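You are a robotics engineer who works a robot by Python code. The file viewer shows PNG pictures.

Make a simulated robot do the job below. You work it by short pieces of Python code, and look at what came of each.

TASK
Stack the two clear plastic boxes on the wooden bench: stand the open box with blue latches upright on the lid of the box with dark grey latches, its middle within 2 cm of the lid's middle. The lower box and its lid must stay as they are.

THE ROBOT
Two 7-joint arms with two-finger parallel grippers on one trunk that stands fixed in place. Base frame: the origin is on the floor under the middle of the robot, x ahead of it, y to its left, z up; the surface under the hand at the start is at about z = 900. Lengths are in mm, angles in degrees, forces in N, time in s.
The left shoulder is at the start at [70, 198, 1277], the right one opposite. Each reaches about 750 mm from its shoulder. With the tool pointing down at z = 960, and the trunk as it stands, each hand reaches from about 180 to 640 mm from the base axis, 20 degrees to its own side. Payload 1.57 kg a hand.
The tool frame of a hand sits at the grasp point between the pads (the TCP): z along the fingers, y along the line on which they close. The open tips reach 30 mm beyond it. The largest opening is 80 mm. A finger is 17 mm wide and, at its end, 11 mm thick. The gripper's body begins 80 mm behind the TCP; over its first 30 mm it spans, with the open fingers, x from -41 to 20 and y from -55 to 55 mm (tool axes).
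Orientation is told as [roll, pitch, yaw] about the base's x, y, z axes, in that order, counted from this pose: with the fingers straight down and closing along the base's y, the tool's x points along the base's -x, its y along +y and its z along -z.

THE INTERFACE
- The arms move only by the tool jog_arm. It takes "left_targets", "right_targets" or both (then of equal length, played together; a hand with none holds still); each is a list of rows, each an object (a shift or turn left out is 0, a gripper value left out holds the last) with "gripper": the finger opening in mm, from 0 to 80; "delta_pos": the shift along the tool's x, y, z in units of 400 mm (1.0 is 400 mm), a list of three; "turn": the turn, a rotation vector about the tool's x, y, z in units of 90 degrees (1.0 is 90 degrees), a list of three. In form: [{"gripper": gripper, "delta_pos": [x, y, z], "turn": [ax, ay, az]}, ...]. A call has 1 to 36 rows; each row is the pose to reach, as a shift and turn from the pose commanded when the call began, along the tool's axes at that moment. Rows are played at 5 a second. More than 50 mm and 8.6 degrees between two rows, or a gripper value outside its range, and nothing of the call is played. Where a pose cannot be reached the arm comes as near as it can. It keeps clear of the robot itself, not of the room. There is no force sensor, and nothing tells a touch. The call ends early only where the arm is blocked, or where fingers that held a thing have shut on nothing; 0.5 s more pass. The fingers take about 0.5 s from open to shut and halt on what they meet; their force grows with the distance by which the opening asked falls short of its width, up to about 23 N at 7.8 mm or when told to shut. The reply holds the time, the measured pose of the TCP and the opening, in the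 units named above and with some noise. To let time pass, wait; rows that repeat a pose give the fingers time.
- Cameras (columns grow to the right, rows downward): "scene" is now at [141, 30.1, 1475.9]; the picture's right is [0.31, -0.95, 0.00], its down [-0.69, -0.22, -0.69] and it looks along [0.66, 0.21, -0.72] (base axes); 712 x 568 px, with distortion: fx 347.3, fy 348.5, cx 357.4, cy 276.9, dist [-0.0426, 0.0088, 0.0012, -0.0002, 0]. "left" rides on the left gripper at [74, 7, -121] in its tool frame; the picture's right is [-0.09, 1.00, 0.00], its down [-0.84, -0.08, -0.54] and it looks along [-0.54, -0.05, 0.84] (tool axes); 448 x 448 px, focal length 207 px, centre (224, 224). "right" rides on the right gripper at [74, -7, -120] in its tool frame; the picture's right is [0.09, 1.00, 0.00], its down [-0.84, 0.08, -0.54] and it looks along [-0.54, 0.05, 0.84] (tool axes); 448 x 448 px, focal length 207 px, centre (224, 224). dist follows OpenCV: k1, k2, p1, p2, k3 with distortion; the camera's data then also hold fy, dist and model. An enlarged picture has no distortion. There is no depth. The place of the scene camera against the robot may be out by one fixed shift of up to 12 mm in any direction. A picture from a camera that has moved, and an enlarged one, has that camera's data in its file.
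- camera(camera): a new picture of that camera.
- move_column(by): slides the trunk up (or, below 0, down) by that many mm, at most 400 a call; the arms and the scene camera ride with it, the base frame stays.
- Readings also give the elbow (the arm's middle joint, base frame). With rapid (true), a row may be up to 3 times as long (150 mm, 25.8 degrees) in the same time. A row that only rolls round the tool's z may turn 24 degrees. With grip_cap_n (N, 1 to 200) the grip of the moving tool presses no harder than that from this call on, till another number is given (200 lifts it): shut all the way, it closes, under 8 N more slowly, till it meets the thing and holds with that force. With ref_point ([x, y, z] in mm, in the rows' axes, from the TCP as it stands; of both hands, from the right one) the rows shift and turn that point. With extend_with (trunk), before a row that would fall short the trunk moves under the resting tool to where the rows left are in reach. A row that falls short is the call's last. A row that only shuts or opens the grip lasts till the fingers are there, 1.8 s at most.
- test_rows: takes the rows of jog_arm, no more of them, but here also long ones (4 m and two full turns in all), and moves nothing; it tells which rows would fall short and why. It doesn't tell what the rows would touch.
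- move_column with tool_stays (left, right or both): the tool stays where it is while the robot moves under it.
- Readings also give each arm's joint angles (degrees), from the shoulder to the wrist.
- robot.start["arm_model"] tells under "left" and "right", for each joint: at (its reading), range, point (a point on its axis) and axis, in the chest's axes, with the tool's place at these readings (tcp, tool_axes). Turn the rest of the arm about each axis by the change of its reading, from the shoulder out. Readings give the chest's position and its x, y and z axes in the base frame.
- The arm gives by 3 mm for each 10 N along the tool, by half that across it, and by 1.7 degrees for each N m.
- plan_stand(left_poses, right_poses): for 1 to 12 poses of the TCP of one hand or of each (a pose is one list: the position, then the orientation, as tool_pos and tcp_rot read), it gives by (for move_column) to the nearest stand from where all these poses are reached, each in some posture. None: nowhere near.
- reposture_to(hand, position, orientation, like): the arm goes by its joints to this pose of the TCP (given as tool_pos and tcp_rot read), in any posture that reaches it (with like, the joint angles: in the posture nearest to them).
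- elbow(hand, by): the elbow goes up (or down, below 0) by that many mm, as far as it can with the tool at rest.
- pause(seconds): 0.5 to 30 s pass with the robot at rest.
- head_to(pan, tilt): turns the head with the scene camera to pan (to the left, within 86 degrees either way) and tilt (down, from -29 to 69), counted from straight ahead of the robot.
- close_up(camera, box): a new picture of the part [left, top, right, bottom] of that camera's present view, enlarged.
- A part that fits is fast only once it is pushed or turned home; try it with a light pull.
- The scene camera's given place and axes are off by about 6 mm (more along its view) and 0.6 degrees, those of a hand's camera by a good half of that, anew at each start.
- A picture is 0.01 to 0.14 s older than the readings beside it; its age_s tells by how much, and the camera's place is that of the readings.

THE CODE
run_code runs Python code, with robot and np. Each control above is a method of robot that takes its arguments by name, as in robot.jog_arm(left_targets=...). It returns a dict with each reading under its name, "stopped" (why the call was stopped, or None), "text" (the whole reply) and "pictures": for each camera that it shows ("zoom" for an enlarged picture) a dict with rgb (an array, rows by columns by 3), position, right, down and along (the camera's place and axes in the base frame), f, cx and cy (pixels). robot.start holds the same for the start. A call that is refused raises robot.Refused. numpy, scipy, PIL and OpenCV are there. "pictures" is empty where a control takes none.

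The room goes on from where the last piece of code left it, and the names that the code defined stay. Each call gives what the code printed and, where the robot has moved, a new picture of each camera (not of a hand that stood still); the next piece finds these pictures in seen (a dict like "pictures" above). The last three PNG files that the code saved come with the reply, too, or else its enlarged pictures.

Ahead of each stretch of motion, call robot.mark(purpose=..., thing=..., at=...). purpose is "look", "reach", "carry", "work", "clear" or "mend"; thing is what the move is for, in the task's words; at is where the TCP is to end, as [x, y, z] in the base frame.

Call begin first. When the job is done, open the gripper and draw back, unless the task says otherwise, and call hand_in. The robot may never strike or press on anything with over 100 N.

Request:
begin()

```text
The code runs in /workdir/runs/start0.
clock: 0.0
left_tool_pos: [336.2, 333.7, 1296.2]
left_tcp_rot: [0.0, 0.0, 0.0]
left_opening: 79.8
left_joint angles: [15.2, 124.0, 16.6, 114.0, 134.8, -102.5, 29.7]
left_elbow: [57.0, 400.3, 1426.1]
right_tool_pos: [389.0, -44.2, 1316.4]
right_tcp_rot: [-0.1, 0.2, 0.0]
right_opening: 79.7
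right_joint angles: [120.3, 27.0, -74.4, 98.1, 123.4, -112.7, 81.7]
right_elbow: [268.1, -289.3, 1402.9]
trunk travel left (down, up): [-851.0, 89.0]
chest position: [1.9, 1.3, 1276.6]
chest axes: [[1.0, 0.0, -0.002], [0.0, 1.0, -0.0009], [0.002, 0.0009, 1.0]]
head pan, tilt: [18.1, 46.2]
at 0 s; pictures: scene, right, left
```

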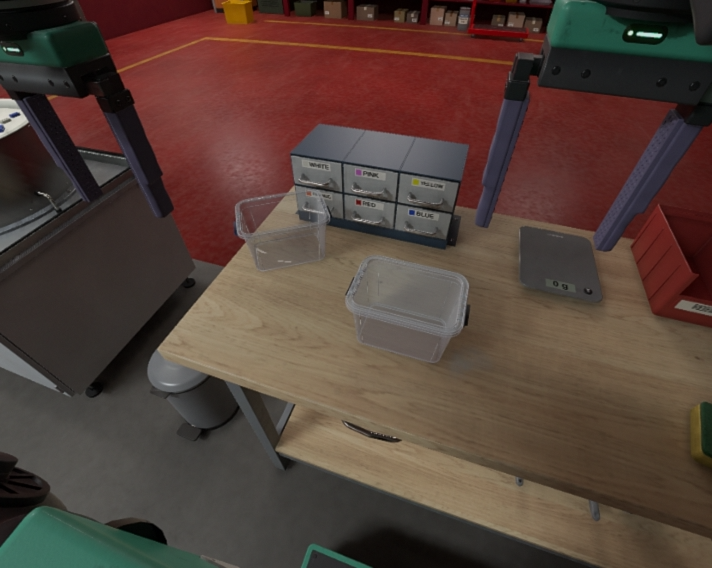

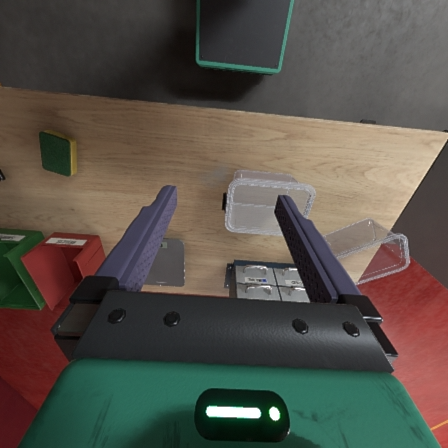

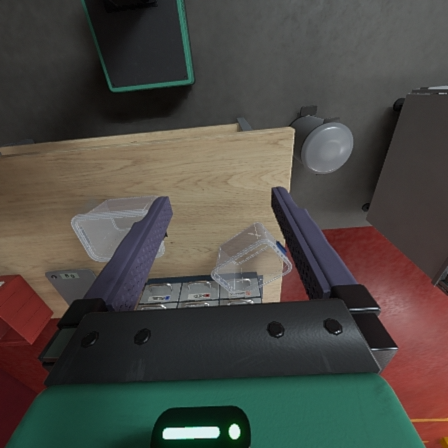

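```python
import numpy as np
from PIL import Image
print({k:(v if k not in('pictures','text') else None) for k,v in robot.start.items()})
for k,p in robot.start['pictures'].items():
    print(k,{a:b for a,b in p.items() if a!='rgb'})
z1=robot.close_up(camera='scene',box=[215,170,355,290])
z2=robot.close_up(camera='scene',box=[330,240,490,376])
for z in (z1,z2):
    print(z['text']);print({a:b for a,b in z['pictures']['zoom'].items() if a!='rgb'}, z['pictures']['zoom']['rgb'].shape)
```

```text
{'stopped': None, 'text': None, 'clock': 0.0, 'left_tool_pos': [336.2, 333.7, 1296.2], 'left_tcp_rot': [0.0, 0.0, 0.0], 'left_opening': 79.8, 'left_joint angles': [15.2, 124.0, 16.6, 114.0, 134.8, -102.5, 29.7], 'left_elbow': [57.0, 400.3, 1426.1], 'right_tool_pos': [389.0, -44.2, 1316.4], 'right_tcp_rot': [-0.1, 0.2, 0.0], 'right_opening': 79.7, 'right_joint angles': [120.3, 27.0, -74.4, 98.1, 123.4, -112.7, 81.7], 'right_elbow': [268.1, -289.3, 1402.9], 'trunk travel left (down, up)': [-851.0, 89.0], 'chest position': [1.9, 1.3, 1276.6], 'chest axes': [[1.0, 0.0, -0.002], [0.0, 1.0, -0.0009], [0.002, 0.0009, 1.0]], 'head pan, tilt': [18.1, 46.2], 'pictures': None, 'arm_model': {'left': {'at': [15.19, 124.04, 16.55, 113.99, 134.81, -102.52, 29.66], 'range': [[-66.0, 170.0], [-23.0, 147.0], [-147.0, 147.0], [2.0, 144.0], [-164.0, 164.0], [-115.0, 115.0], [-172.0, 172.0]], 'point': [[67.5, 132.4, 0.6], [67.5, 197.3, 0.6], [56.4, 259.3, 41.1], [54.5, 399.7, 149.0], [137.9, 374.9, 188.2], [330.7, 331.2, 230.8], [330.9, 331.2, 175.8]], 'axis': [[0.0, -1.0, -0.0009], [0.9645, -0.0002, 0.2639], [0.1478, -0.8282, -0.5407], [0.4844, 0.5372, -0.6905], [-0.8478, 0.4828, -0.2192], [-0.4944, -0.8692, -0.0024], [-0.0033, -0.0009, 1.0]], 'slides': [False, False, False, False, False, False, False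], 'tcp': [331.4, 331.4, 20.8], 'tool_axes': [[-1.0, -0.0005, -0.0033], [-0.0005, 1.0, 0.0009], [0.0033, 0.0009, -1.0]]}, 'right': {'at': [120.31, 27.05, -74.42, 98.06, 123.4, -112.65, 81.74], 'range': [[-66.0, 170.0], [-23.0, 147.0], [-147.0, 147.0], [2.0, 144.0], [-164.0, 164.0], [-115.0, 115.0], [-172.0, 172.0]], 'point': [[67.5, -134.6, 0.3], [67.5, -199.5, 0.3], [125.0, -233.6, 34.0], [266.1, -289.3, 125.5], [300.1, -215.2, 174.9], [382.5, -46.5, 250.0], [382.6, -46.4, 195.0]], 'axis': [[0.0, -1.0, -0.0009], [0.5064, 0.0007, -0.8623], [0.768, -0.4551, 0.4507], [-0.5932, -0.2399, 0.7685], [0.1316, 0.9129, 0.3865], [0.9896, -0.1438, 0.0027], [0.0029, 0.0011, -1.0]], 'slides': [False, False, False, False, False, False, False], 'tcp': [383.1, -46.2, 40.0], 'tool_axes': [[-1.0, 0.0002, -0.0029], [0.0002, 1.0, 0.0011], [0.0029, 0.0011, -1.0]]}}}
scene {'position': array([ 141. ,   30.1, 1475.9]), 'right': array([ 3.107e-01, -9.505e-01,  2.000e-04]), 'down': array([-0.687 , -0.2247, -0.6911]), 'along': array([ 0.6569,  0.2146, -0.7228]), 'f': 347.3, 'cx': 357.4, 'cy': 276.9, 'fy': 348.5, 'dist': array([-0.0426,  0.0088,  0.0012, -0.0002,  0.    ]), 'model': 'radial', 'age_s': 0.035}
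right {'position': array([ 314.2,  -50.8, 1436.5]), 'right': array([-0.0918,  0.9958, -0.0011]), 'down': array([0.8367, 0.0777, 0.5422]), 'along': array([ 0.54  ,  0.0489, -0.8403]), 'f': 206.6, 'cx': 224.0, 'cy': 224.0, 'age_s': 0.051}
left {'position': array([ 262.7,  341.1, 1416.8]), 'right': array([8.96e-02, 9.96e-01, 6.00e-04]), 'down': array([ 0.8363, -0.0755,  0.5431]), 'along': array([ 0.541 , -0.0482, -0.8397]), 'f': 206.6, 'cx': 224.0, 'cy': 224.0, 'age_s': 0.041}
4.72 times; it has an f, cx and cy of its own
{'position': array([ 141. ,   30.1, 1475.9]), 'right': array([ 3.107e-01, -9.505e-01,  2.000e-04]), 'down': array([-0.687 , -0.2247, -0.6911]), 'along': array([ 0.6569,  0.2146, -0.7228]), 'f': 1639.1, 'cx': 701.5, 'cy': 509.0, 'age_s': 0.035} (571, 712, 3)
4.18 times; it has an f, cx and cy of its own
{'position': array([ 141. ,   30.1, 1475.9]), 'right': array([ 3.107e-01, -9.505e-01,  2.000e-04]), 'down': array([-0.687 , -0.2247, -0.6911]), 'along': array([ 0.6569,  0.2146, -0.7228]), 'f': 1451.2, 'cx': 133.8, 'cy': 155.0, 'age_s': 0.035} (571, 712, 3)
at 0 s; pictures: 002_zoom.png, 003_zoom.png
```

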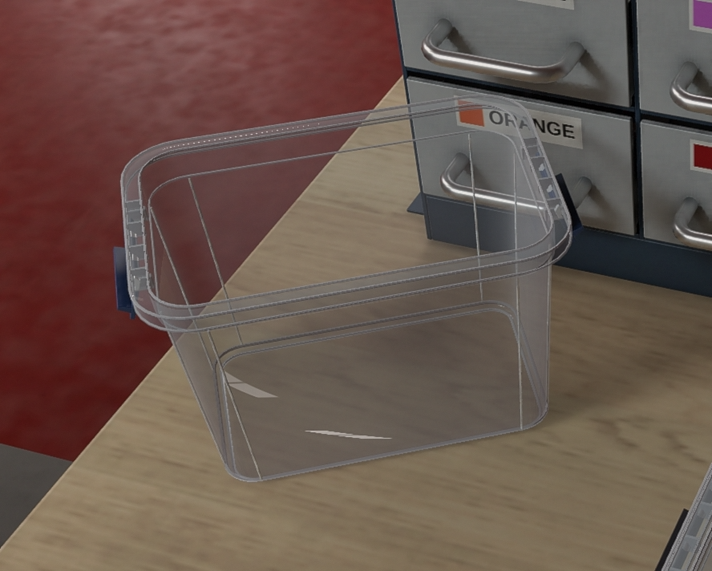

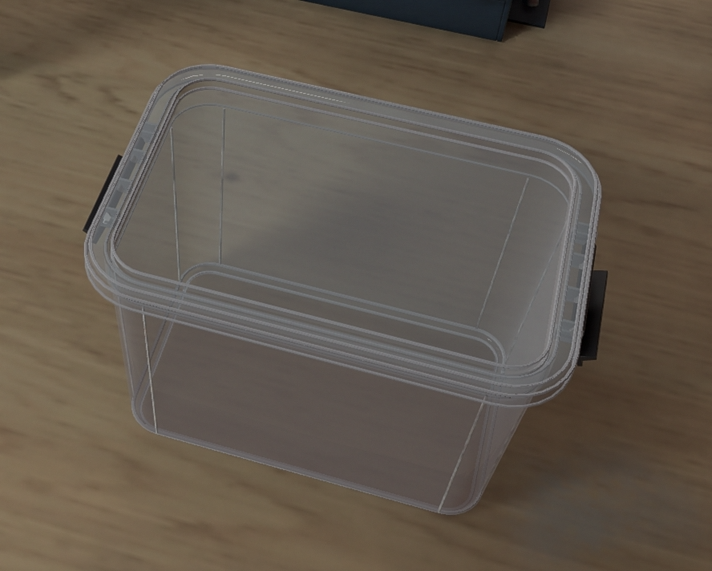

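```python
Z={'sA':z1['pictures']['zoom'],'sB':z2['pictures']['zoom']}
Z['lA']=robot.close_up(camera='left',box=[200,210,300,310])['pictures']['zoom']
Z['rB']=robot.close_up(camera='right',box=[215,150,325,260])['pictures']['zoom']
Z['rA']=robot.close_up(camera='right',box=[320,200,420,300])['pictures']['zoom']
for k,z in Z.items(): print(k,z['rgb'].shape,z['f'],z['cx'],z['cy'])
```

```text
sA (571, 712, 3) 1639.1 701.5 509.0
sB (571, 712, 3) 1451.2 133.8 155.0
lA (448, 448, 3) 925.8 107.5 62.7
rB (448, 448, 3) 841.6 36.7 301.4
rA (448, 448, 3) 925.8 -430.1 107.5
at 0 s; pictures: 004_zoom.png, 005_zoom.png, 006_zoom.png
```

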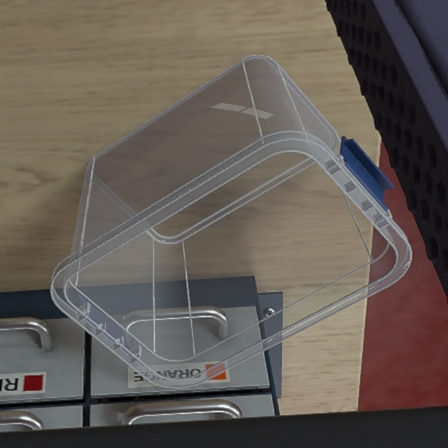

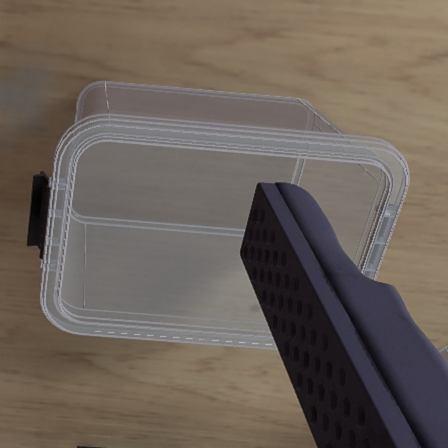

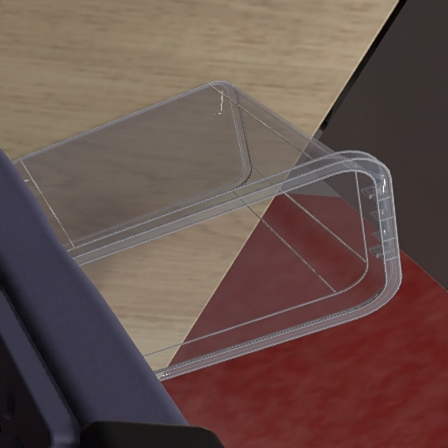

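```python
Z['lB']=robot.close_up(camera='left',box=[65,175,175,285])['pictures']['zoom']
```

```text
at 0 s; pictures: 007_zoom.png
```

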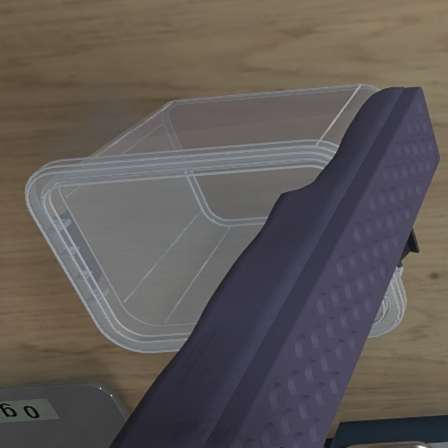

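```python
import cv2
def ray(p,u,v):
    if 'dist' in p:
        K=np.array([[p['f'],0,p['cx']],[0,p['fy'],p['cy']],[0,0,1]])
        x,y=cv2.undistortPoints(np.array([[[u,v]]],float),K,np.array(p['dist']))[0,0]
    else: x=(u-p['cx'])/p['f'];y=(v-p['cy'])/p['f']
    d=np.array(p['along'])+x*np.array(p['right'])+y*np.array(p['down'])
    return np.array(p['position'],float),d/np.linalg.norm(d)
def proj(p,P):
    P=np.atleast_2d(P)-np.array(p['position'])
    z=P@np.array(p['along']);x=P@np.array(p['right'])/z;y=P@np.array(p['down'])/z
    fy=p.get('fy',p['f'])
    if 'dist' in p:
        k1,k2,p1,p2,k3=p['dist'];r2=x*x+y*y;s=1+k1*r2+k2*r2**2+k3*r2**3
        x,y=x*s+2*p1*x*y+p2*(r2+2*x*x),y*s+p1*(r2+2*y*y)+2*p2*x*y
    return np.c_[x*p['f']+p['cx'],y*fy+p['cy']]
def onz(p,u,v,z):
    o,d=ray(p,u,v);return o+d*(z-o[2])/d[2]
def tri(obs):
    A=np.zeros((3,3));b=np.zeros(3);R=[]
    for p,u,v in obs:
        o,d=ray(Z[p] if isinstance(p,str) else p,u,v);M=np.eye(3)-np.outer(d,d);A+=M;b+=M@o;R.append((o,M))
    X=np.linalg.solve(A,b);return X.round(1),[round(float(np.linalg.norm(M@(X-o))),1) for o,M in R]
np.set_printoptions(suppress=True,precision=2)
print('A near-left bottom',tri([('sA',260,478),('lA',244,60),('rA',211,85)]),tri([('lA',244,60),('rA',211,85)]))
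print('A near-right bottom',tri([('sA',521,430),('lA',93,158),('rA',20,163)]),tri([('lA',93,158),('rA',20,163)]))
print('A far-left ledge',tri([('sA',189,178),('lA',371,262),('rA',336,292)]),tri([('lA',371,262),('rA',336,292)]))
print('A far-right ledge',tri([('sA',469,132),('lA',194,356)]))
print('A right-far ledge',tri([('sA',514,140),('lA',154,352)]))
print('B near-left bottom',tri([('sB',157,433),('lB',360,86),('rB',299,99)]),tri([('lB',360,86),('rB',299,99)]))
print('B near-right bottom',tri([('sB',439,511),('lB',172,102),('rB',106,82)]),tri([('lB',172,102),('rB',106,82)]))
for k in Z:
    Image.fromarray(Z[k]['rgb']).resize((Z[k]['rgb'].shape[1]*2,Z[k]['rgb'].shape[0]*2),Image.LANCZOS).save(f'/tmp/{k}.png') if k in('sA','lA','sB') else None
```

```text
A near-left bottom (array([592.9, 398.8, 919.6]), [6.0, 3.5, 3.3]) (array([593.4, 400.3, 913.1]), [0.2, 0.2])
A near-right bottom (array([664.4, 294.8, 919.2]), [4.4, 3.5, 1.4]) (array([664.7, 295.4, 915.1]), [1.2, 1.2])
A far-left ledge (array([ 678.8,  461.6, 1018.2]), [6.7, 3.1, 4.1]) (array([ 679.6,  463.5, 1012.5]), [0.5, 0.5])
A far-right ledge (array([ 756.6,  353. , 1018.9]), [5.5, 5.5])
A right-far ledge (array([ 750.2,  327. , 1021.6]), [7.4, 7.4])
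B near-left bottom (array([482.3, 132.4, 917.4]), [4.3, 2.5, 2.3]) (array([481.4, 132.6, 913.7]), [0.2, 0.2])
B near-right bottom (array([481.6,   7. , 919.6]), [4.4, 2.7, 1.9]) (array([480.5,   7.7, 917. ]), [0.0, 0.0])
at 0 s; pictures: sA.png, sB.png, lA.png
```

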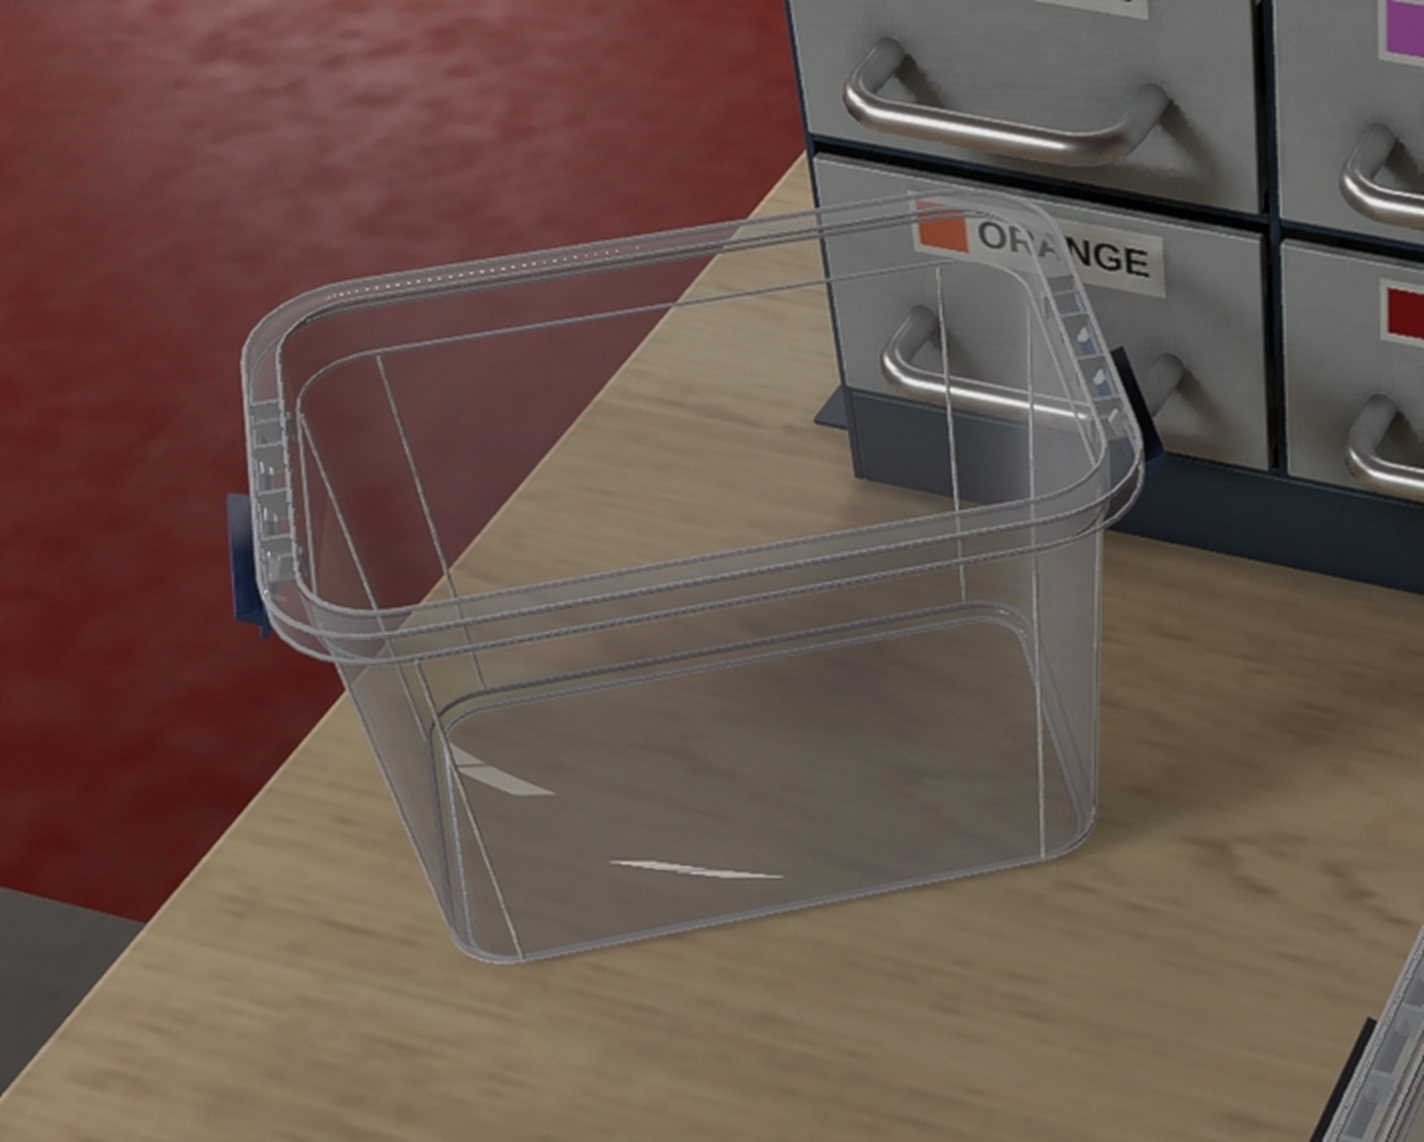

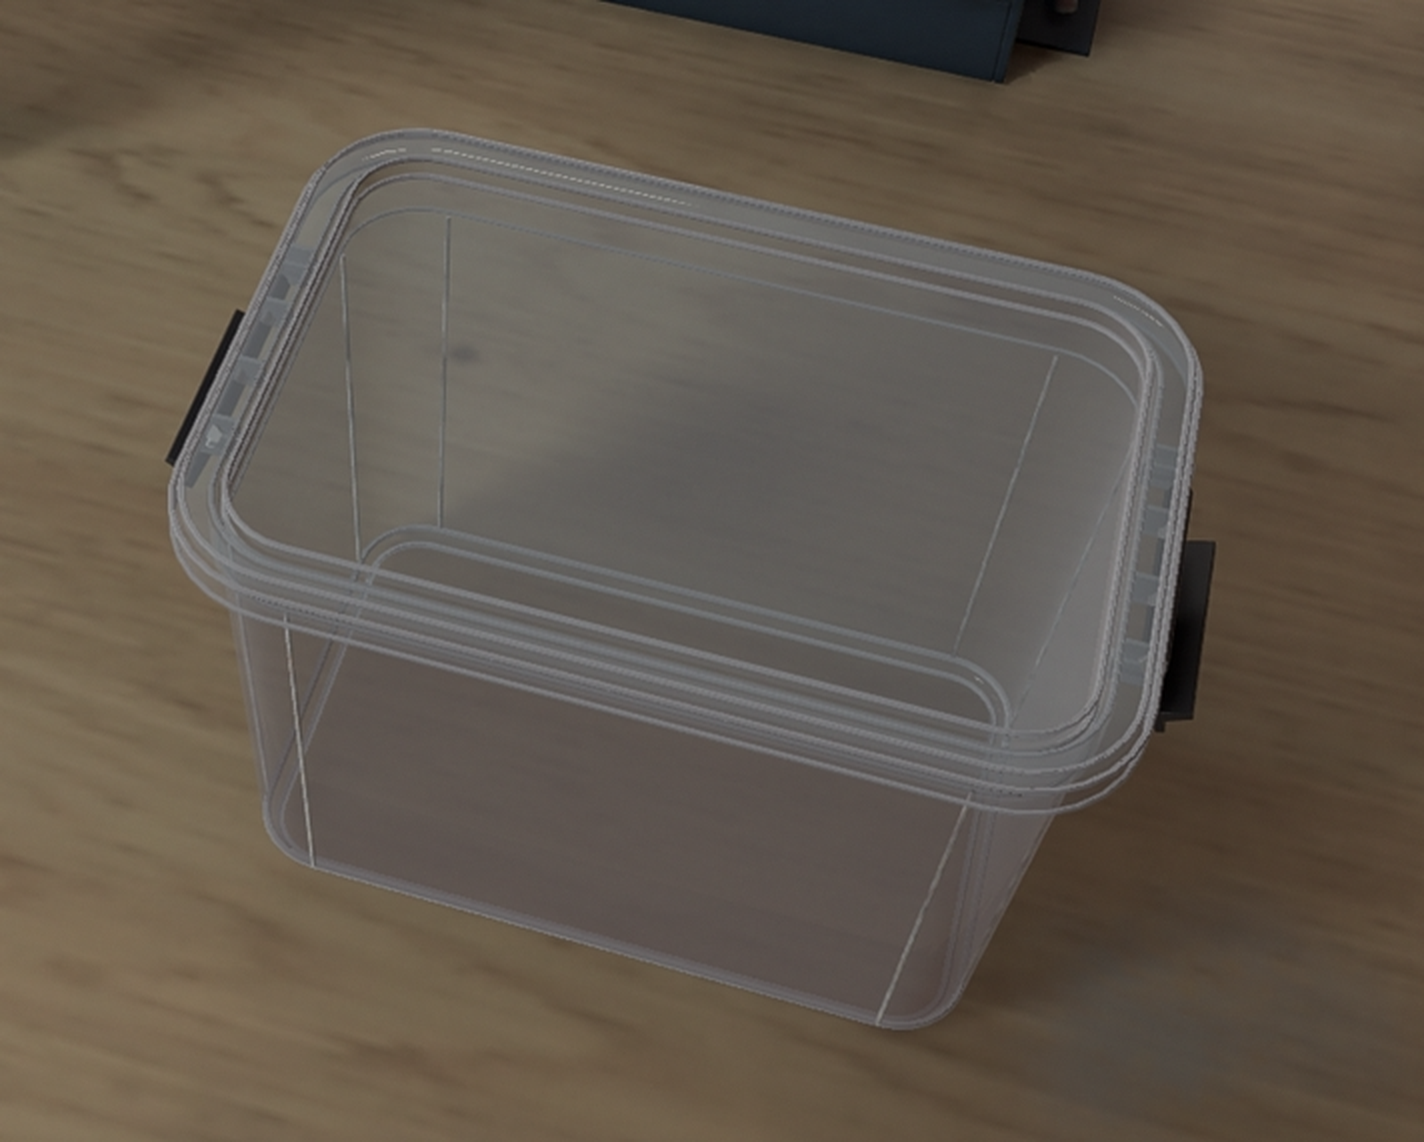

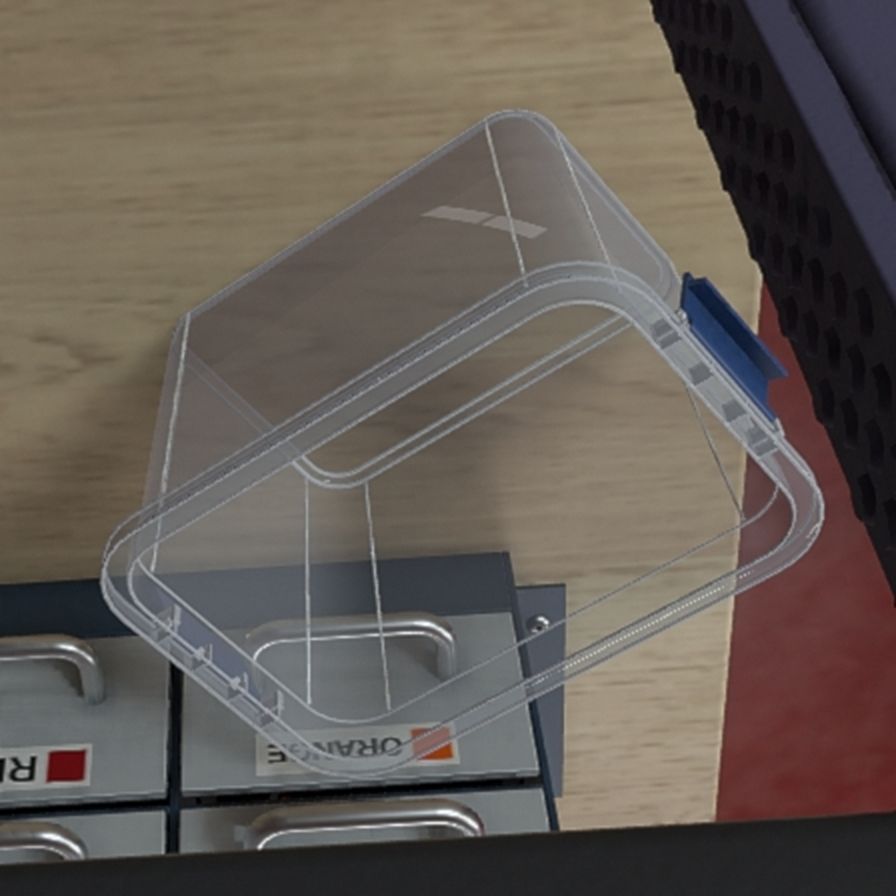

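```python
from scipy.optimize import least_squares
from scipy.spatial.transform import Rotation as Rot
def adj(p,d):
    R=Rot.from_rotvec(np.radians(d[3:6]));q=dict(p);q['position']=np.array(p['position'])+d[:3]
    for k in('right','down','along'): q[k]=R.apply(np.array(p[k],float))
    return q
# box frame: a = across (toward far), b = along (toward left)
def w(pose,a,b,z):
    c,s=np.cos(np.radians(pose[2])),np.sin(np.radians(pose[2]));a,b,z=np.broadcast_arrays(a,b,z)
    return np.stack([pose[0]+c*a-s*b,pose[1]+s*a+c*b,z],-1)
def rr(ha,hb,r,n=12):
    o=[]
    for i,(sa,sb) in enumerate([(1,1),(-1,1),(-1,-1),(1,-1)]):
        t=np.linspace(i*np.pi/2,(i+1)*np.pi/2,n);o.append(np.c_[sa*(ha-r)+r*np.cos(t),sb*(hb-r)+r*np.sin(t)])
    o=np.vstack(o);return np.vstack([o,o[:1]])
def dpoly(P,q):
    a=P[:-1];d=P[1:]-a;t=np.clip(((q-a)*d).sum(1)/((d*d).sum(1)+1e-9),0,1);e=q-(a+t[:,None]*d);n=np.linalg.norm(e,axis=1);i=n.argmin()
    return n[i]*np.sign(d[i,0]*e[i,1]-d[i,1]*e[i,0])
pts=[('sA','bot',-1,1,521,958),('sA','bot',-1,-1,1042,859),('sA','bot',1,1,484,689),('sA','bot',1,-1,963,600),('sA','led',1,1,378,356),('sA','led',1,-1,938,265),
('lA','bot',-1,1,487,122),('lA','bot',-1,-1,188,315),('lA','bot',1,-1,366,483),('lA','led',1,1,742,520),('lA','led',1,-1,389,710),
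('rA','bot',-1,1,422,170),('rA','bot',-1,-1,40,326),('rA','led',1,1,672,584),('rA','bot',1,1,472,380),
('sB','bot',-1,1,313,865),('sB','bot',-1,-1,878,1022),('sB','bot',1,1,441,526),('sB','bot',1,-1,955,652),('sB','led',1,1,449,215),('sB','led',1,-1,1056,355),
('lB','bot',-1,1,720,172),('lB','bot',-1,-1,344,204),('rB','bot',-1,1,598,198),('rB','bot',-1,-1,212,164),('lB','led',1,-1,330,646),('lB','bot',1,-1,456,454)]
rim={'sA':[(244,360),(250,470),(258,570),(290,620),(350,640),(420,635),(700,585),(1000,530),(1140,455),(1100,335),(1060,235),(1020,198),(950,189),(700,226),(400,272),(300,292)],
'lA':[(103,580),(822,510),(700,612),(350,778),(200,690)],'rA':[(800,560),(700,642),(400,736)],
'sB':[(420,128),(700,186),(1100,272),(1200,380),(1170,630),(1040,772),(700,692),(300,595),(170,495),(250,310),(310,185)],
'rB':[(82,600),(160,668),(500,696),(818,350),(772,510)],'lB':[(52,390),(130,545),(290,704),(810,625)]}
def unpack(x): return dict(A=x[0:3],B=x[3:6],zb=x[6],bot=x[7:9],led=x[9:11],zl=x[11],rimA=x[12:16],rimB=x[16:20],s=x[20:26],l=x[26:32],r=x[32:38])
def res(x):
    m=unpack(x);r=[];C={k:adj(Z[k],m[k[0]]) for k in Z}
    for k,t,sa,sb,u,v in pts:
        r+=list(proj(C[k],w(m[k[1]],sa*m[t][0],sb*m[t][1],m['zb'] if t=='bot' else m['zl']))[0]-[u/2,v/2])
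    for k,L in rim.items():
        ha,hb,rad,z=m['rim'+k[1]];o=rr(ha,hb,rad);P=proj(C[k],w(m[k[1]],o[:,0],o[:,1],z))
        r+=[dpoly(P,np.array(q)/2) for q in L]
    r=list(np.array(r)/1.2)
    r+=list(m['s']/[7,7,7,.5,.5,.5])+list(m['l']/[2.5,2.5,2.5,.3,.3,.3])+list(m['r']/[2.5,2.5,2.5,.3,.3,.3])
    return np.array(r)
x0=np.r_[670,375,34,530,70,0,915,48,62,55,65,1012,65,95,25,1030,65,95,25,1033,np.zeros(18)]
f=least_squares(res,x0,loss='soft_l1');M=unpack(f.x);print(M,np.abs(f.fun).max(),f.fun.std())
print(unpack(np.sqrt(np.diag(np.linalg.inv(f.jac.T@f.jac)))))
ims=[]
for k in ['lA','rA','lB','rB']:
    im=Z[k]['rgb'].copy();ha,hb,rad,z=M['rim'+k[1]];o=rr(ha,hb,rad);P=proj(adj(Z[k],M[k[0]]),w(M[k[1]],o[:,0],o[:,1],z))
    cv2.polylines(im,[P.round().astype(np.int32)],False,(0,255,0),1);ims.append(im)
Image.fromarray(np.vstack([np.hstack(ims[:2]),np.hstack(ims[2:])])).save('/tmp/ov.png')
S=adj(robot.start['pictures']['scene'],M['s'])
print('drawer bottom corners',onz(S,300,221,913),onz(S,445,248,913))
for z in (1040,1050,1060,1070): print(z,onz(S,291,154,z),onz(S,462,180,z))
print('bench corner',onz(S,158,349,913),onz(S,292,188,913))
```

```text
{'A': array([676.56, 378.83,  34.53]), 'B': array([536.32,  69.18,   0.1 ]), 'zb': np.float64(906.7846767457307), 'bot': array([51.61, 63.38]), 'led': array([58.1 , 67.52]), 'zl': np.float64(1005.5223560737651), 'rimA': array([  69.48,   96.09,   27.85, 1020.07]), 'rimB': array([  66.87,   95.63,   25.91, 1022.54]), 's': array([ -2.43,  -1.47, -17.9 ,   0.16,  -0.29,   0.16]), 'l': array([ 0.32, -0.02, -0.26,  0.14,  0.01,  0.1 ]), 'r': array([-0.02,  0.21,  1.22, -0.28, -0.07, -0.15])} 3.185482821652741 0.8614654391676476
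{'A': array([5.76, 4.04, 0.28]), 'B': array([4.05, 2.29, 0.27]), 'zb': np.float64(6.823689742642772), 'bot': array([0.68, 0.77]), 'led': array([1.25, 0.86]), 'zl': np.float64(5.782964245670855), 'rimA': array([0.97, 1.17, 1.34, 5.55]), 'rimB': array([0.93, 1.22, 1.8 , 5.52]), 's': array([2.93, 2.75, 2.94, 0.12, 0.19, 0.24]), 'l': array([2.11, 2.47, 2.11, 0.21, 0.21, 0.23]), 'r': array([2.1 , 2.4 , 2.27, 0.18, 0.22, 0.23])}
drawer bottom corners [783.18 398.52 913.  ] [794.69  26.   913.  ]
1040 [ 885.19  455.13 1040.  ] [ 893.28   23.15 1040.  ]
1050 [ 867.32  444.93 1050.  ] [ 875.23   23.28 1050.  ]
1060 [ 849.46  434.73 1060.  ] [ 857.17   23.41 1060.  ]
1070 [ 831.6   424.52 1070.  ] [ 839.12   23.54 1070.  ]
bench corner [349.53 485.63 913.  ] [920.82 488.14 913.  ]
at 0 s; pictures: ov.png
```

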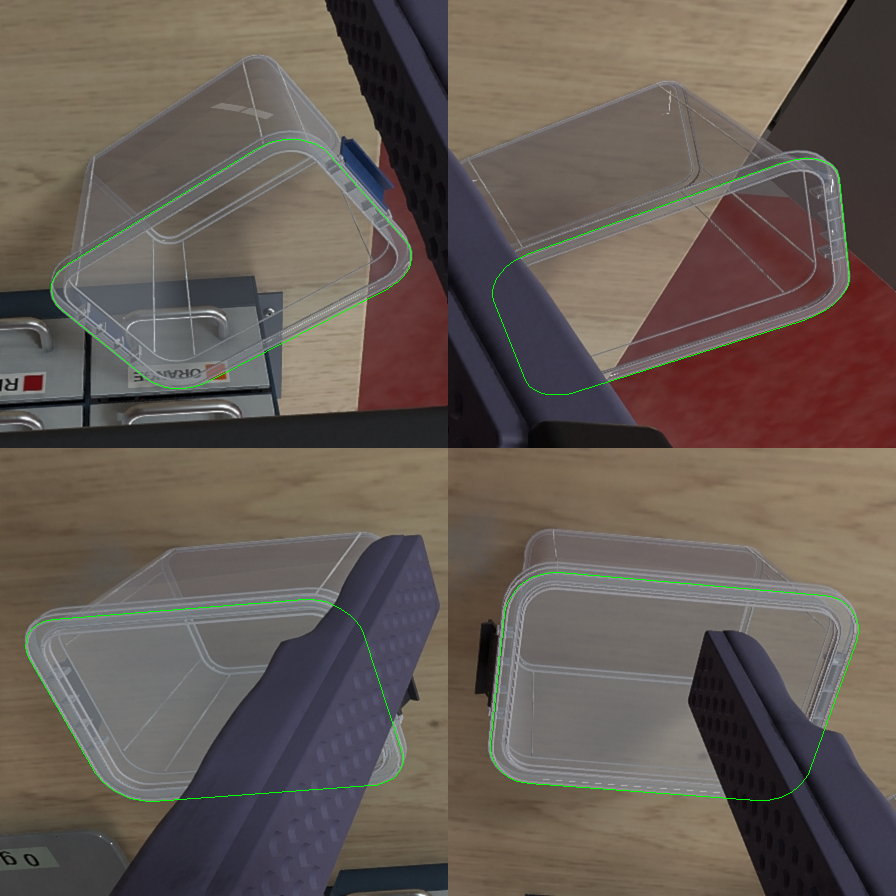

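```python
R0=np.diag([-1.,1,-1])
def Rof(rpy): return Rot.from_euler('xyz',rpy,degrees=True).as_matrix()@R0
def rpy(R): return Rot.from_matrix(R@R0.T).as_euler('xyz',degrees=True)
def graspR(yaw,inpl,cross,flip=False):
    # box frame: x across (far), y along (left). wrist leans to +y by inpl, to -x by cross
    Rb=Rot.from_euler('z',yaw,degrees=True)*Rot.from_euler('y',-cross,degrees=True)*Rot.from_euler('x',-inpl,degrees=True)*Rot.from_euler('z',90 if flip else -90,degrees=True)
    return Rb.as_matrix()@R0
print(graspR(0,20,5))
for b in (0,):
  for cross in (0,4,8,12):
    for inpl in (0,15,25,35,45):
        P=w(M['A'],-64,b,1016);R=graspR(34.5,inpl,cross)
        try:
            r=robot.plan_stand(left_poses=[[float(v) for v in np.r_[P,rpy(R)]]]);t=r['text']
        except robot.Refused as e: t=str(e)
        W=P-210*R[:,2]
        print(b,cross,inpl,np.hypot(W[0]-70,W[1]-198).round(),W[2].round(),t.replace('\n',' | ')[:150])
z=robot.close_up(camera='scene',box=[228,205,268,245]);
```

```text
[[ 0.03  1.    0.08]
 [ 0.94  0.   -0.34]
 [-0.34  0.09 -0.94]]
0 0 0 572.0 1226.0 by: None
0 0 15 556.0 1219.0 by: None
0 0 25 549.0 1206.0 by: None
0 0 35 543.0 1188.0 by: None
0 0 45 540.0 1164.0 by: None
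0 4 0 559.0 1225.0 by: None
0 4 15 543.0 1218.0 by: None
0 4 25 536.0 1206.0 by: None
0 4 35 532.0 1188.0 by: None
0 4 45 530.0 1164.0 by: None
0 8 0 545.0 1224.0 by: None
0 8 15 529.0 1217.0 by: None
0 8 25 523.0 1204.0 by: None
0 8 35 520.0 1186.0 by: -100.0
0 8 45 520.0 1163.0 by: -100.0
0 12 0 532.0 1221.0 by: None
0 12 15 516.0 1214.0 by: 0.0
0 12 25 510.0 1202.0 by: -100.0
0 12 35 508.0 1184.0 by: -100.0
0 12 45 510.0 1161.0 by: -100.0
at 0 s; pictures: scene, 028_zoom.png
```

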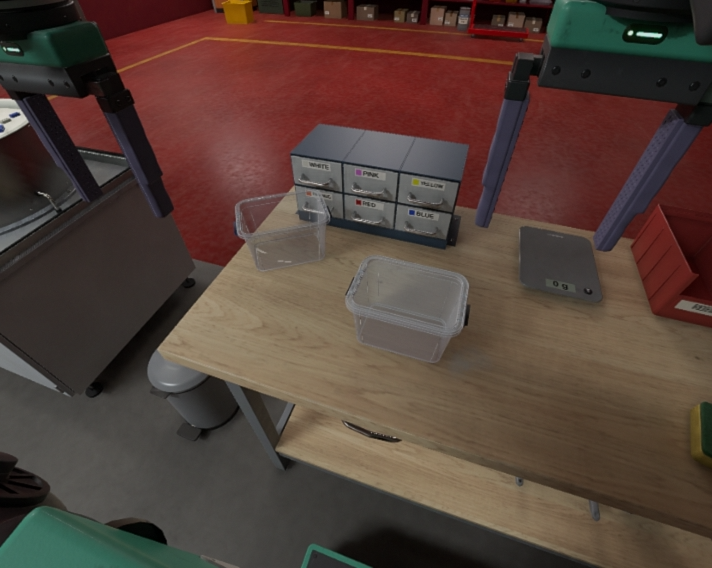

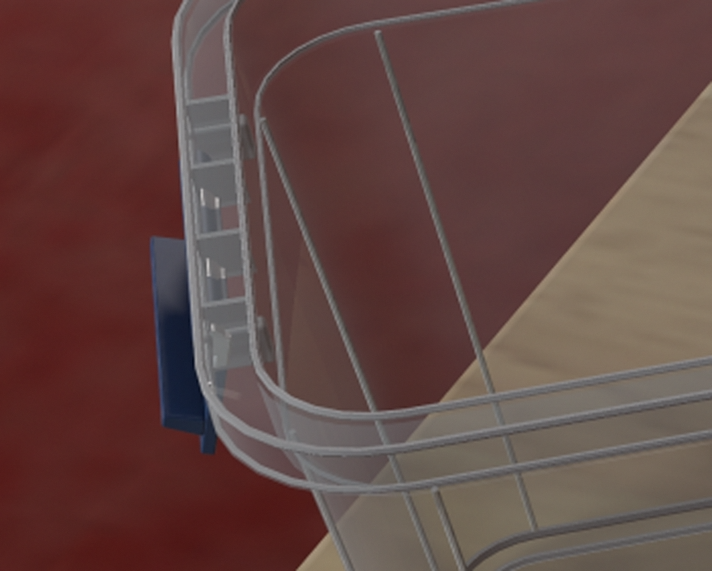

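```python
am=robot.start['arm_model']['left']
def fk(q,full=False):
    R=np.eye(3);t=np.zeros(3);J=[]
    for i in range(7):
        a=np.array(am['axis'][i]);a/=np.linalg.norm(a);p=np.array(am['point'][i]);J.append(R@p+t)
        Ri=Rot.from_rotvec(a*np.radians(q[i]-am['at'][i])).as_matrix()
        t=R@(p-Ri@p)+t;R=R@Ri
    out=(R@np.array(am['tcp'])+t,R@np.array(am['tool_axes']).T)
    return out+(np.array(J),) if full else out
for e in (2,10,20,25,30,35,40,50):
    q=list(am['at']);q[3]=e;J=fk(q,True)[2];print(e,np.linalg.norm(J[5]-J[1]))
cur={'P':np.array(robot.start['left_tool_pos']),'R':Rof(robot.start['left_tcp_rot'])}
def row(P,R,g=None,c=None):
    c=c or cur
    d={'delta_pos':[float(v) for v in c['R'].T@(np.array(P)-c['P'])/400],'turn':[float(v) for v in Rot.from_matrix(c['R'].T@R).as_rotvec(degrees=True)/90]}
    if g is not None:d['gripper']=float(g)
    return d
for cross,inpl in [(0,35),(4,15),(4,25),(4,35),(6,25),(8,15),(8,25),(10,20)]:
    P=w(M['A'],-64,0,1022);R=graspR(34.5,inpl,cross);W=P-210*R[:,2]
    r=robot.test_rows(left_targets=[row(P+[0,0,80],R),row(P,R)]);print(cross,inpl,np.linalg.norm(W-[70,198,1277]).round(),r['text'])
```

```text
2 539.5792267545714
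10 544.1241752062822
20 546.1192767892976
25 545.5757439162243
30 544.0055743461452
35 541.4118604357011
40 537.7997129955014
50 527.5506145744126
0 35 550.0 left hand would fall short: row 1, 2 (row 1: joint 1, 5 at its end (1 is at the shoulder); short by 15.0 mm and 3.0 degrees; another posture of the arm reaches the last pose; with extend_with the robot looks for a place from which the rows are in reach)
4 15 545.0 left hand would fall short: row 1, 2 (row 1: joint 1, 2 at its end (1 is at the shoulder); short by 15.0 mm and 2.0 degrees; another posture of the arm reaches the last pose; with extend_with the robot looks for a place from which the rows are in reach)
4 25 540.0 left hand would fall short: row 1, 2 (row 1: joint 1, 2 at its end (1 is at the shoulder); short by 5.0 mm and 1.0 degrees; another posture of the arm reaches the last pose; with extend_with the robot looks for a place from which the rows are in reach)
4 35 538.0 left hand would fall short: row 1, 2 (row 1: joint 1, 5 at its end (1 is at the shoulder); short by 4.0 mm and 1.0 degrees; another posture of the arm reaches the last pose; with extend_with the robot looks for a place from which the rows are in reach)
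6 25 533.0 left hand would fall short: row 2 (row 2: joint 1, 2 at its end (1 is at the shoulder); short by 61.0 mm and 0.0 degrees; another posture of the arm reaches the last pose; with extend_with the robot looks for a place from which the rows are in reach)
8 15 532.0 left hand would fall short: row 2 (row 2: joint 1, 2 at its end (1 is at the shoulder); short by 70.0 mm and 0.0 degrees; another posture of the arm reaches the last pose; with extend_with the robot looks for a place from which the rows are in reach)
8 25 527.0 left hand would fall short: row 2 (row 2: joint 1, 2 at its end (1 is at the shoulder); short by 40.0 mm and 0.0 degrees; another posture of the arm reaches the last pose; with extend_with the robot looks for a place from which the rows are in reach)
10 20 522.0 left hand would fall short: row 2 (row 2: joint 1, 2 at its end (1 is at the shoulder); short by 30.0 mm and 0.0 degrees; another posture of the arm reaches the last pose; with extend_with the robot looks for a place from which the rows are in reach)
at 0 s; pictures: scene
```

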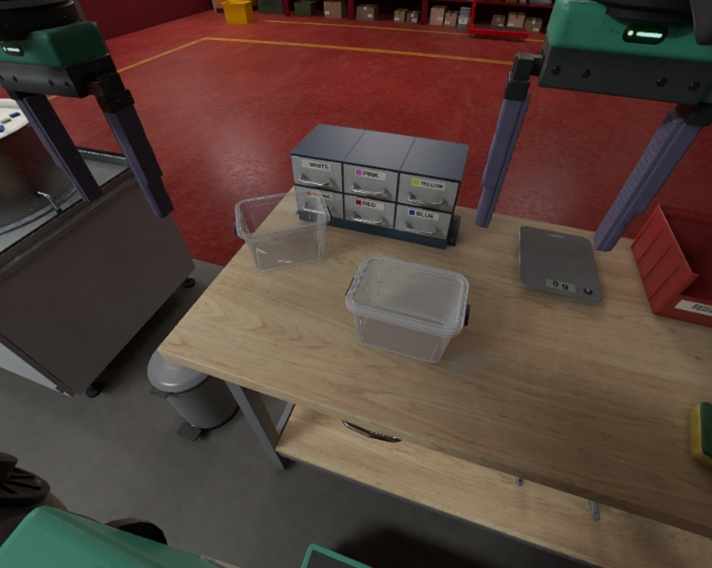

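```python
CP=np.array(robot.start['chest position']);CA=np.array(robot.start['chest axes']).T
lo,hi=np.array(am['range']).T
q0=np.array(robot.start['left_joint angles'])
def fkb(q):
    p,R,J=fk(q,True);return CP+CA@p,CA@R,CP+J@CA.T
print(fkb(q0)[0])
def ik(P,R,qs,wt=0.02):
    def r(q):
        p,Rq,_=fkb(q);return np.r_[p-P,3*Rot.from_matrix(Rq@R.T).as_rotvec(degrees=True),wt*(q-qs)]
    s=least_squares(r,np.clip(qs,lo+1,hi-1),bounds=(lo,hi));return s.x,np.linalg.norm(s.fun[:6])
rng=np.random.default_rng(0)
Pg=w(M['A'],-64,0,1020);Rg=graspR(34.5,25,6)
Ppre=Pg-95*Rg[:,2]
Pp=w(M['B'],-64,0,1135);Rp=graspR(0,25,4)
print(Pg,Ppre,rpy(Rg))
sols=[]
for i in range(40):
    qs=rng.uniform(lo,hi) if i>15 else np.array([90,45,0,60,100,-60,0])+rng.normal(0,30,7)
    q,e=ik(Ppre,Rg,qs,0.003)
    if e<0.5 and q[3]>20: sols.append(q)
sols.sort(key=lambda q:np.linalg.norm(q-q0))
for q in sols[:16]:
    qg,e1=ik(Pg,Rg,q);ql,e2=ik(Pg+[-20,-10,150],Rg,qg);qp,e3=ik(Pp,Rp,ql)
    path=np.array([fkb(q0+(q-q0)*t)[0] for t in np.linspace(0,1,21)]);d=(path[-1]-path[0]);d/=np.linalg.norm(d);dev=np.linalg.norm(np.cross(path-path[0],d),axis=1).max()
    print(q.round(),'elb',fkb(q)[2][3].round(),'dev',dev.round(),'minz',path[:,2].min().round(),'|',qg.round(),qp.round(),np.round([e1,e2,e3],1))
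print('handle orange', tri([(adj(Z['sA'],M['s']),447,184),(adj(Z['lA'],M['l']),219,315)]), 'cab corner',tri([(adj(Z['sA'],M['s']),428,238),(adj(Z['lA'],M['l']),254,276)]))
print('rim max x',w(M['A'],*rr(*M['rimA'][:3]).T,1020)[:,0].max(),'bottom max x',w(M['A'],*rr(52,78,15).T,1020)[:,0].max())
```

```text
[ 333.47  332.53 1296.58]
[ 623.84  342.55 1020.  ] [ 593.68  370.54 1105.63] [  6.62 -24.85 -58.29]
[ 67.  48. -41.  64.  77. -89. -50.] elb [ 244.  372. 1226.] dev 111.0 minz 1106.0 | [ 65.  38. -46.  49.  73. -78. -56.] [ 63.  39. -47. 111.  86. -95. -27.] [0. 0. 0.]
[ 65.  46. -36.  64.  73. -91. -51.] elb [ 247.  367. 1220.] dev 114.0 minz 1106.0 | [ 64.  36. -41.  49.  70. -79. -56.] [ 59.  37. -44. 111.  83. -98. -28.] [0. 0. 0.]
[ 69.  50. -46.  64.  80. -87. -50.] elb [ 242.  376. 1232.] dev 108.0 minz 1106.0 | [ 66.  39. -50.  50.  77. -76. -55.] [ 66.  41. -51. 111.  88. -92. -27.] [0. 0. 0.]
[ 65.  45. -34.  63.  72. -92. -51.] elb [ 248.  365. 1217.] dev 116.0 minz 1106.0 | [ 63.  36. -39.  49.  68. -80. -57.] [  58.   36.  -42.  111.   82. -100.  -28.] [0. 0. 0.]
[ 69.  50. -46.  64.  80. -87. -50.] elb [ 241.  377. 1233.] dev 107.0 minz 1106.0 | [ 67.  39. -50.  50.  77. -76. -55.] [ 66.  42. -52. 111.  89. -92. -27.] [0. 0. 0.]
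[ 64.  45. -33.  63.  71. -92. -51.] elb [ 249.  364. 1216.] dev 117.0 minz 1106.0 | [ 63.  35. -38.  49.  68. -80. -57.] [  57.   35.  -41.  111.   82. -101.  -28.] [0. 0. 0.]
[ 72.  51. -51.  64.  83. -86. -49.] elb [ 239.  380. 1239.] dev 105.0 minz 1106.0 | [ 68.  40. -54.  50.  80. -75. -55.] [ 69.  43. -56. 111.  91. -90. -27.] [0. 0. 0.]
[ 72.  51. -51.  64.  83. -86. -49.] elb [ 239.  380. 1239.] dev 105.0 minz 1106.0 | [ 68.  40. -55.  50.  80. -75. -55.] [ 69.  43. -56. 111.  91. -90. -27.] [0. 0. 0.]
[ 73.  52. -54.  64.  85. -84. -49.] elb [ 238.  382. 1243.] dev 103.0 minz 1106.0 | [ 69.  41. -57.  50.  83. -74. -55.] [ 71.  44. -58. 111.  92. -88. -27.] [0. 0. 0.]
[ 73.  52. -54.  64.  86. -84. -49.] elb [ 238.  382. 1243.] dev 103.0 minz 1106.0 | [ 69.  41. -58.  50.  83. -74. -55.] [ 72.  44. -58. 111.  92. -88. -27.] [0. 0. 0.]
[ 74.  52. -56.  64.  87. -84. -49.] elb [ 238.  383. 1246.] dev 102.0 minz 1106.0 | [ 70.  41. -59.  50.  84. -73. -55.] [ 73.  45. -60. 111.  93. -87. -27.] [0. 0. 0.]
[ 62.  41. -26.  63.  65. -96. -53.] elb [ 254.  354. 1207.] dev 124.0 minz 1106.0 | [ 61.  33. -32.  48.  62. -82. -58.] [  53.   30.  -35.  111.   77. -106.  -29.] [0. 0. 0.]
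[ 62.  40. -25.  63.  63. -96. -53.] elb [ 255.  352. 1206.] dev 125.0 minz 1106.0 | [ 61.  32. -30.  48.  60. -83. -59.] [  52.   28.  -34.  111.   75. -107.  -29.] [0. 0. 0.]
[ 61.  39. -23.  62.  61. -97. -54.] elb [ 257.  349. 1203.] dev 128.0 minz 1106.0 | [ 61.  31. -28.  47.  59. -83. -59.] [  51.   27.  -32.  111.   74. -109.  -30.] [0. 0. 0.]
[ 78.  54. -62.  64.  90. -82. -49.] elb [ 236.  386. 1254.] dev 98.0 minz 1106.0 | [ 72.  42. -65.  50.  88. -71. -54.] [ 78.  47. -65. 111.  96. -84. -27.] [0. 0. 0.]
[ 82.  55. -70.  64.  95. -79. -49.] elb [ 234.  388. 1264.] dev 95.0 minz 1104.0 | [ 76.  43. -72.  50.  93. -69. -54.] [ 83.  48. -72. 111.  99. -80. -28.] [0. 0. 0.]
handle orange (array([771.2, 376.4, 965.7]), [0.1, 0.1]) cab corner (array([801.2, 409.5, 902.5]), [0.2, 0.2])
rim max x 777.3761699988037 bottom max x 757.7462533567374
at 0 s; pictures: none, as the robot has not moved
```

```python
Z['sH']=robot.close_up(camera='scene',box=[280,150,370,222])['pictures']['zoom']
Z['lH']=robot.close_up(camera='left',box=[212,258,268,314])['pictures']['zoom']
```

```text
at 0 s; pictures: 039_zoom.png, 040_zoom.png
```

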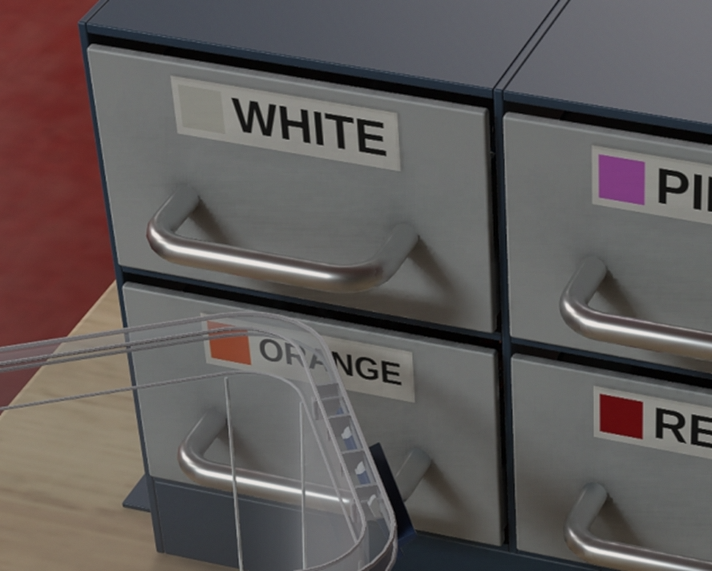

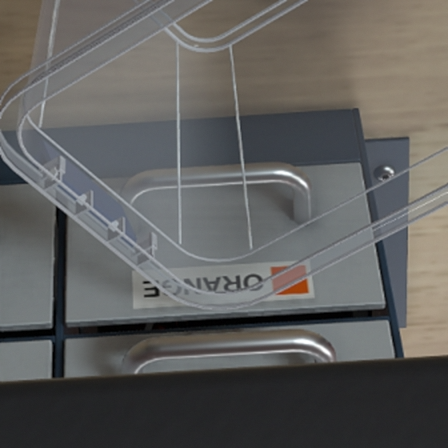

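```python
sH=adj(Z['sH'],M['s']);lH=adj(Z['lH'],M['l'])
print('white bend L',tri([(sH,162,238),(lH,314,342)]))
print('white bend R',tri([(sH,368,277),(lH,143,351)]))
print('orange bend L',tri([(sH,192,462),(lH,293,175)]))
print('orange root L',tri([(sH,216,420),(lH,302,217)]))
print('orange drawer top-left',tri([(sH,124,285),(lH,385,307)]))
print('label top-right',tri([(sH,412,351),(lH,133,309)]))
print('cab bottom-left',tri([(sH,157,551),(lH,358,109)]))
print('box ledge far-right',tri([(sH,226,375),(lH,251,250)]),tri([(sH,302,403),(lH,180,243)]))
```

```text
white bend L (array([ 769.8,  375.1, 1043.1]), [0.9, 0.9])
white bend R (array([ 776.4,  313.9, 1037.9]), [1.0, 1.0])
orange bend L (array([770.9, 375.6, 964.9]), [0.7, 0.7])
orange root L (array([796.4, 378.8, 963.8]), [0.3, 0.3])
orange drawer top-left (array([ 798.9,  405.9, 1006.4]), [0.4, 0.4])
label top-right (array([ 795.9,  309.6, 1003.3]), [0.1, 0.1])
cab bottom-left (array([801.3, 409.7, 902.3]), [0.0, 0.0])
box ledge far-right (array([ 763.5,  356.1, 1005.5]), [0.1, 0.1]) (array([ 759. ,  329.9, 1004. ]), [0.1, 0.1])
at 0 s; pictures: none, as the robot has not moved
```

```python
Pg=w(M['A'],-66,0,1020);Rg=graspR(34.5,27,5);Ppre=Pg-95*Rg[:,2]
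q,e=ik(Ppre,Rg,np.array([70,50,-48,62,81,-86,-50.]));print(q,e)
print(np.array([fkb(q0+(q-q0)*t)[0] for t in np.linspace(0,1,9)]))
L=lambda v:[float(a) for a in v]
robot.mark(purpose='reach',thing='open box with blue latches',at=L(Ppre))
r=robot.reposture_to(hand='left',position=L(Ppre),orientation=L(rpy(Rg)),like=L(q));print(r['text'])
cur={'P':Ppre.copy(),'R':Rg.copy()};print(Ppre,rpy(Rg))
```

```text
[ 69.57  50.75 -46.64  62.94  83.34 -86.5  -51.02] 0.0006587339977351953
[[ 333.47  332.53 1296.58]
 [ 357.34  376.02 1293.94]
 [ 381.23  414.84 1277.05]
 [ 408.27  442.84 1248.  ]
 [ 440.04  455.91 1211.58]
 [ 476.21  452.77 1173.8 ]
 [ 514.99  435.06 1140.45]
 [ 554.09  406.72 1116.17]
 [ 591.68  372.79 1104.32]]
clock: 3.2
left_tool_pos: [592.1, 372.9, 1104.1]
left_tcp_rot: [5.7, -26.9, -57.9]
left_opening: 79.8
left_joint angles: [66.9, 50.9, -42.7, 65.2, 81.5, -87.7, -50.2]
left_elbow: [234.8, 380.7, 1229.7]
right_tool_pos: [389.0, -44.0, 1316.1]
right_tcp_rot: [-0.2, 0.2, 0.0]
right_opening: 79.7
right_joint angles: [120.3, 27.1, -74.4, 98.3, 123.5, -112.6, 82.0]
right_elbow: [268.0, -288.7, 1404.0]
trunk travel left (down, up): [-851.0, 89.0]
chest position: [3.9, 0.4, 1277.7]
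chest axes: [[1.0, -0.0001, -0.0028], [0.0001, 1.0, -0.001], [0.0028, 0.001, 1.0]]
head pan, tilt: [18.1, 46.2]
[ 591.68  372.79 1104.32] [  5.61 -26.89 -58.04]
at 3 s; pictures: scene, left
```

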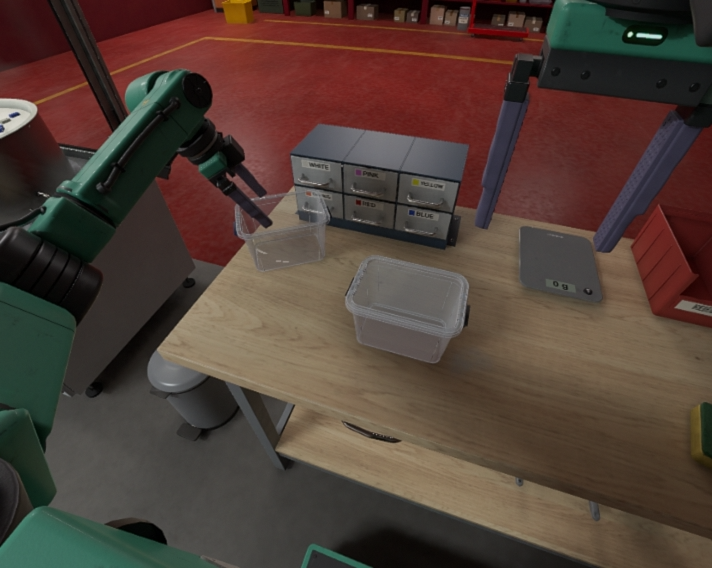

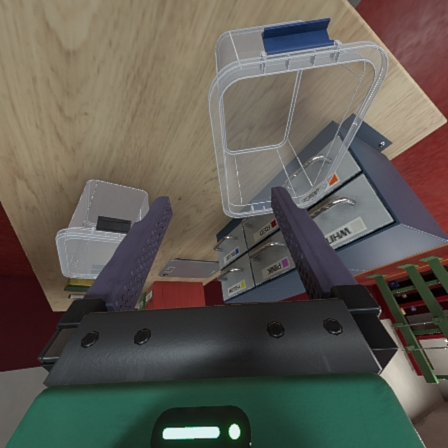

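```python
Z['mA']=robot.close_up(camera='left',box=[190,10,402,222])['pictures']['zoom']
Z['mB']=robot.close_up(camera='left',box=[48,172,160,284])['pictures']['zoom']
def show(p,name,curves=(),sc=2,points=()):
    im=cv2.resize(p['rgb'],None,fx=sc,fy=sc,interpolation=cv2.INTER_CUBIC)
    for C in curves: cv2.polylines(im,[(proj(p,C)*sc).round().astype(np.int32)],False,(0,255,0),1)
    for X in points: cv2.circle(im,tuple(int(v) for v in (proj(p,X)[0]*sc).round()),3,(255,0,0),1)
    Image.fromarray(im).save(f'/tmp/{name}.png')
def rimc(b,m): return w(m[b],*rr(*m['rim'+b][:3]).T,m['rim'+b][3])
def seams(b,m): return [w(m[b],sa*m[t][0],sb*m[t][1],m['zb'] if t=='bot' else m['zl']) for t in('bot','led') for sa in(1,-1) for sb in(1,-1)]
for k in('mA','mB'): show(adj(Z[k],M['l']),k,[rimc(k[1],M)],points=seams(k[1],M))
```

```text
at 3 s; pictures: mA.png, mB.png
```

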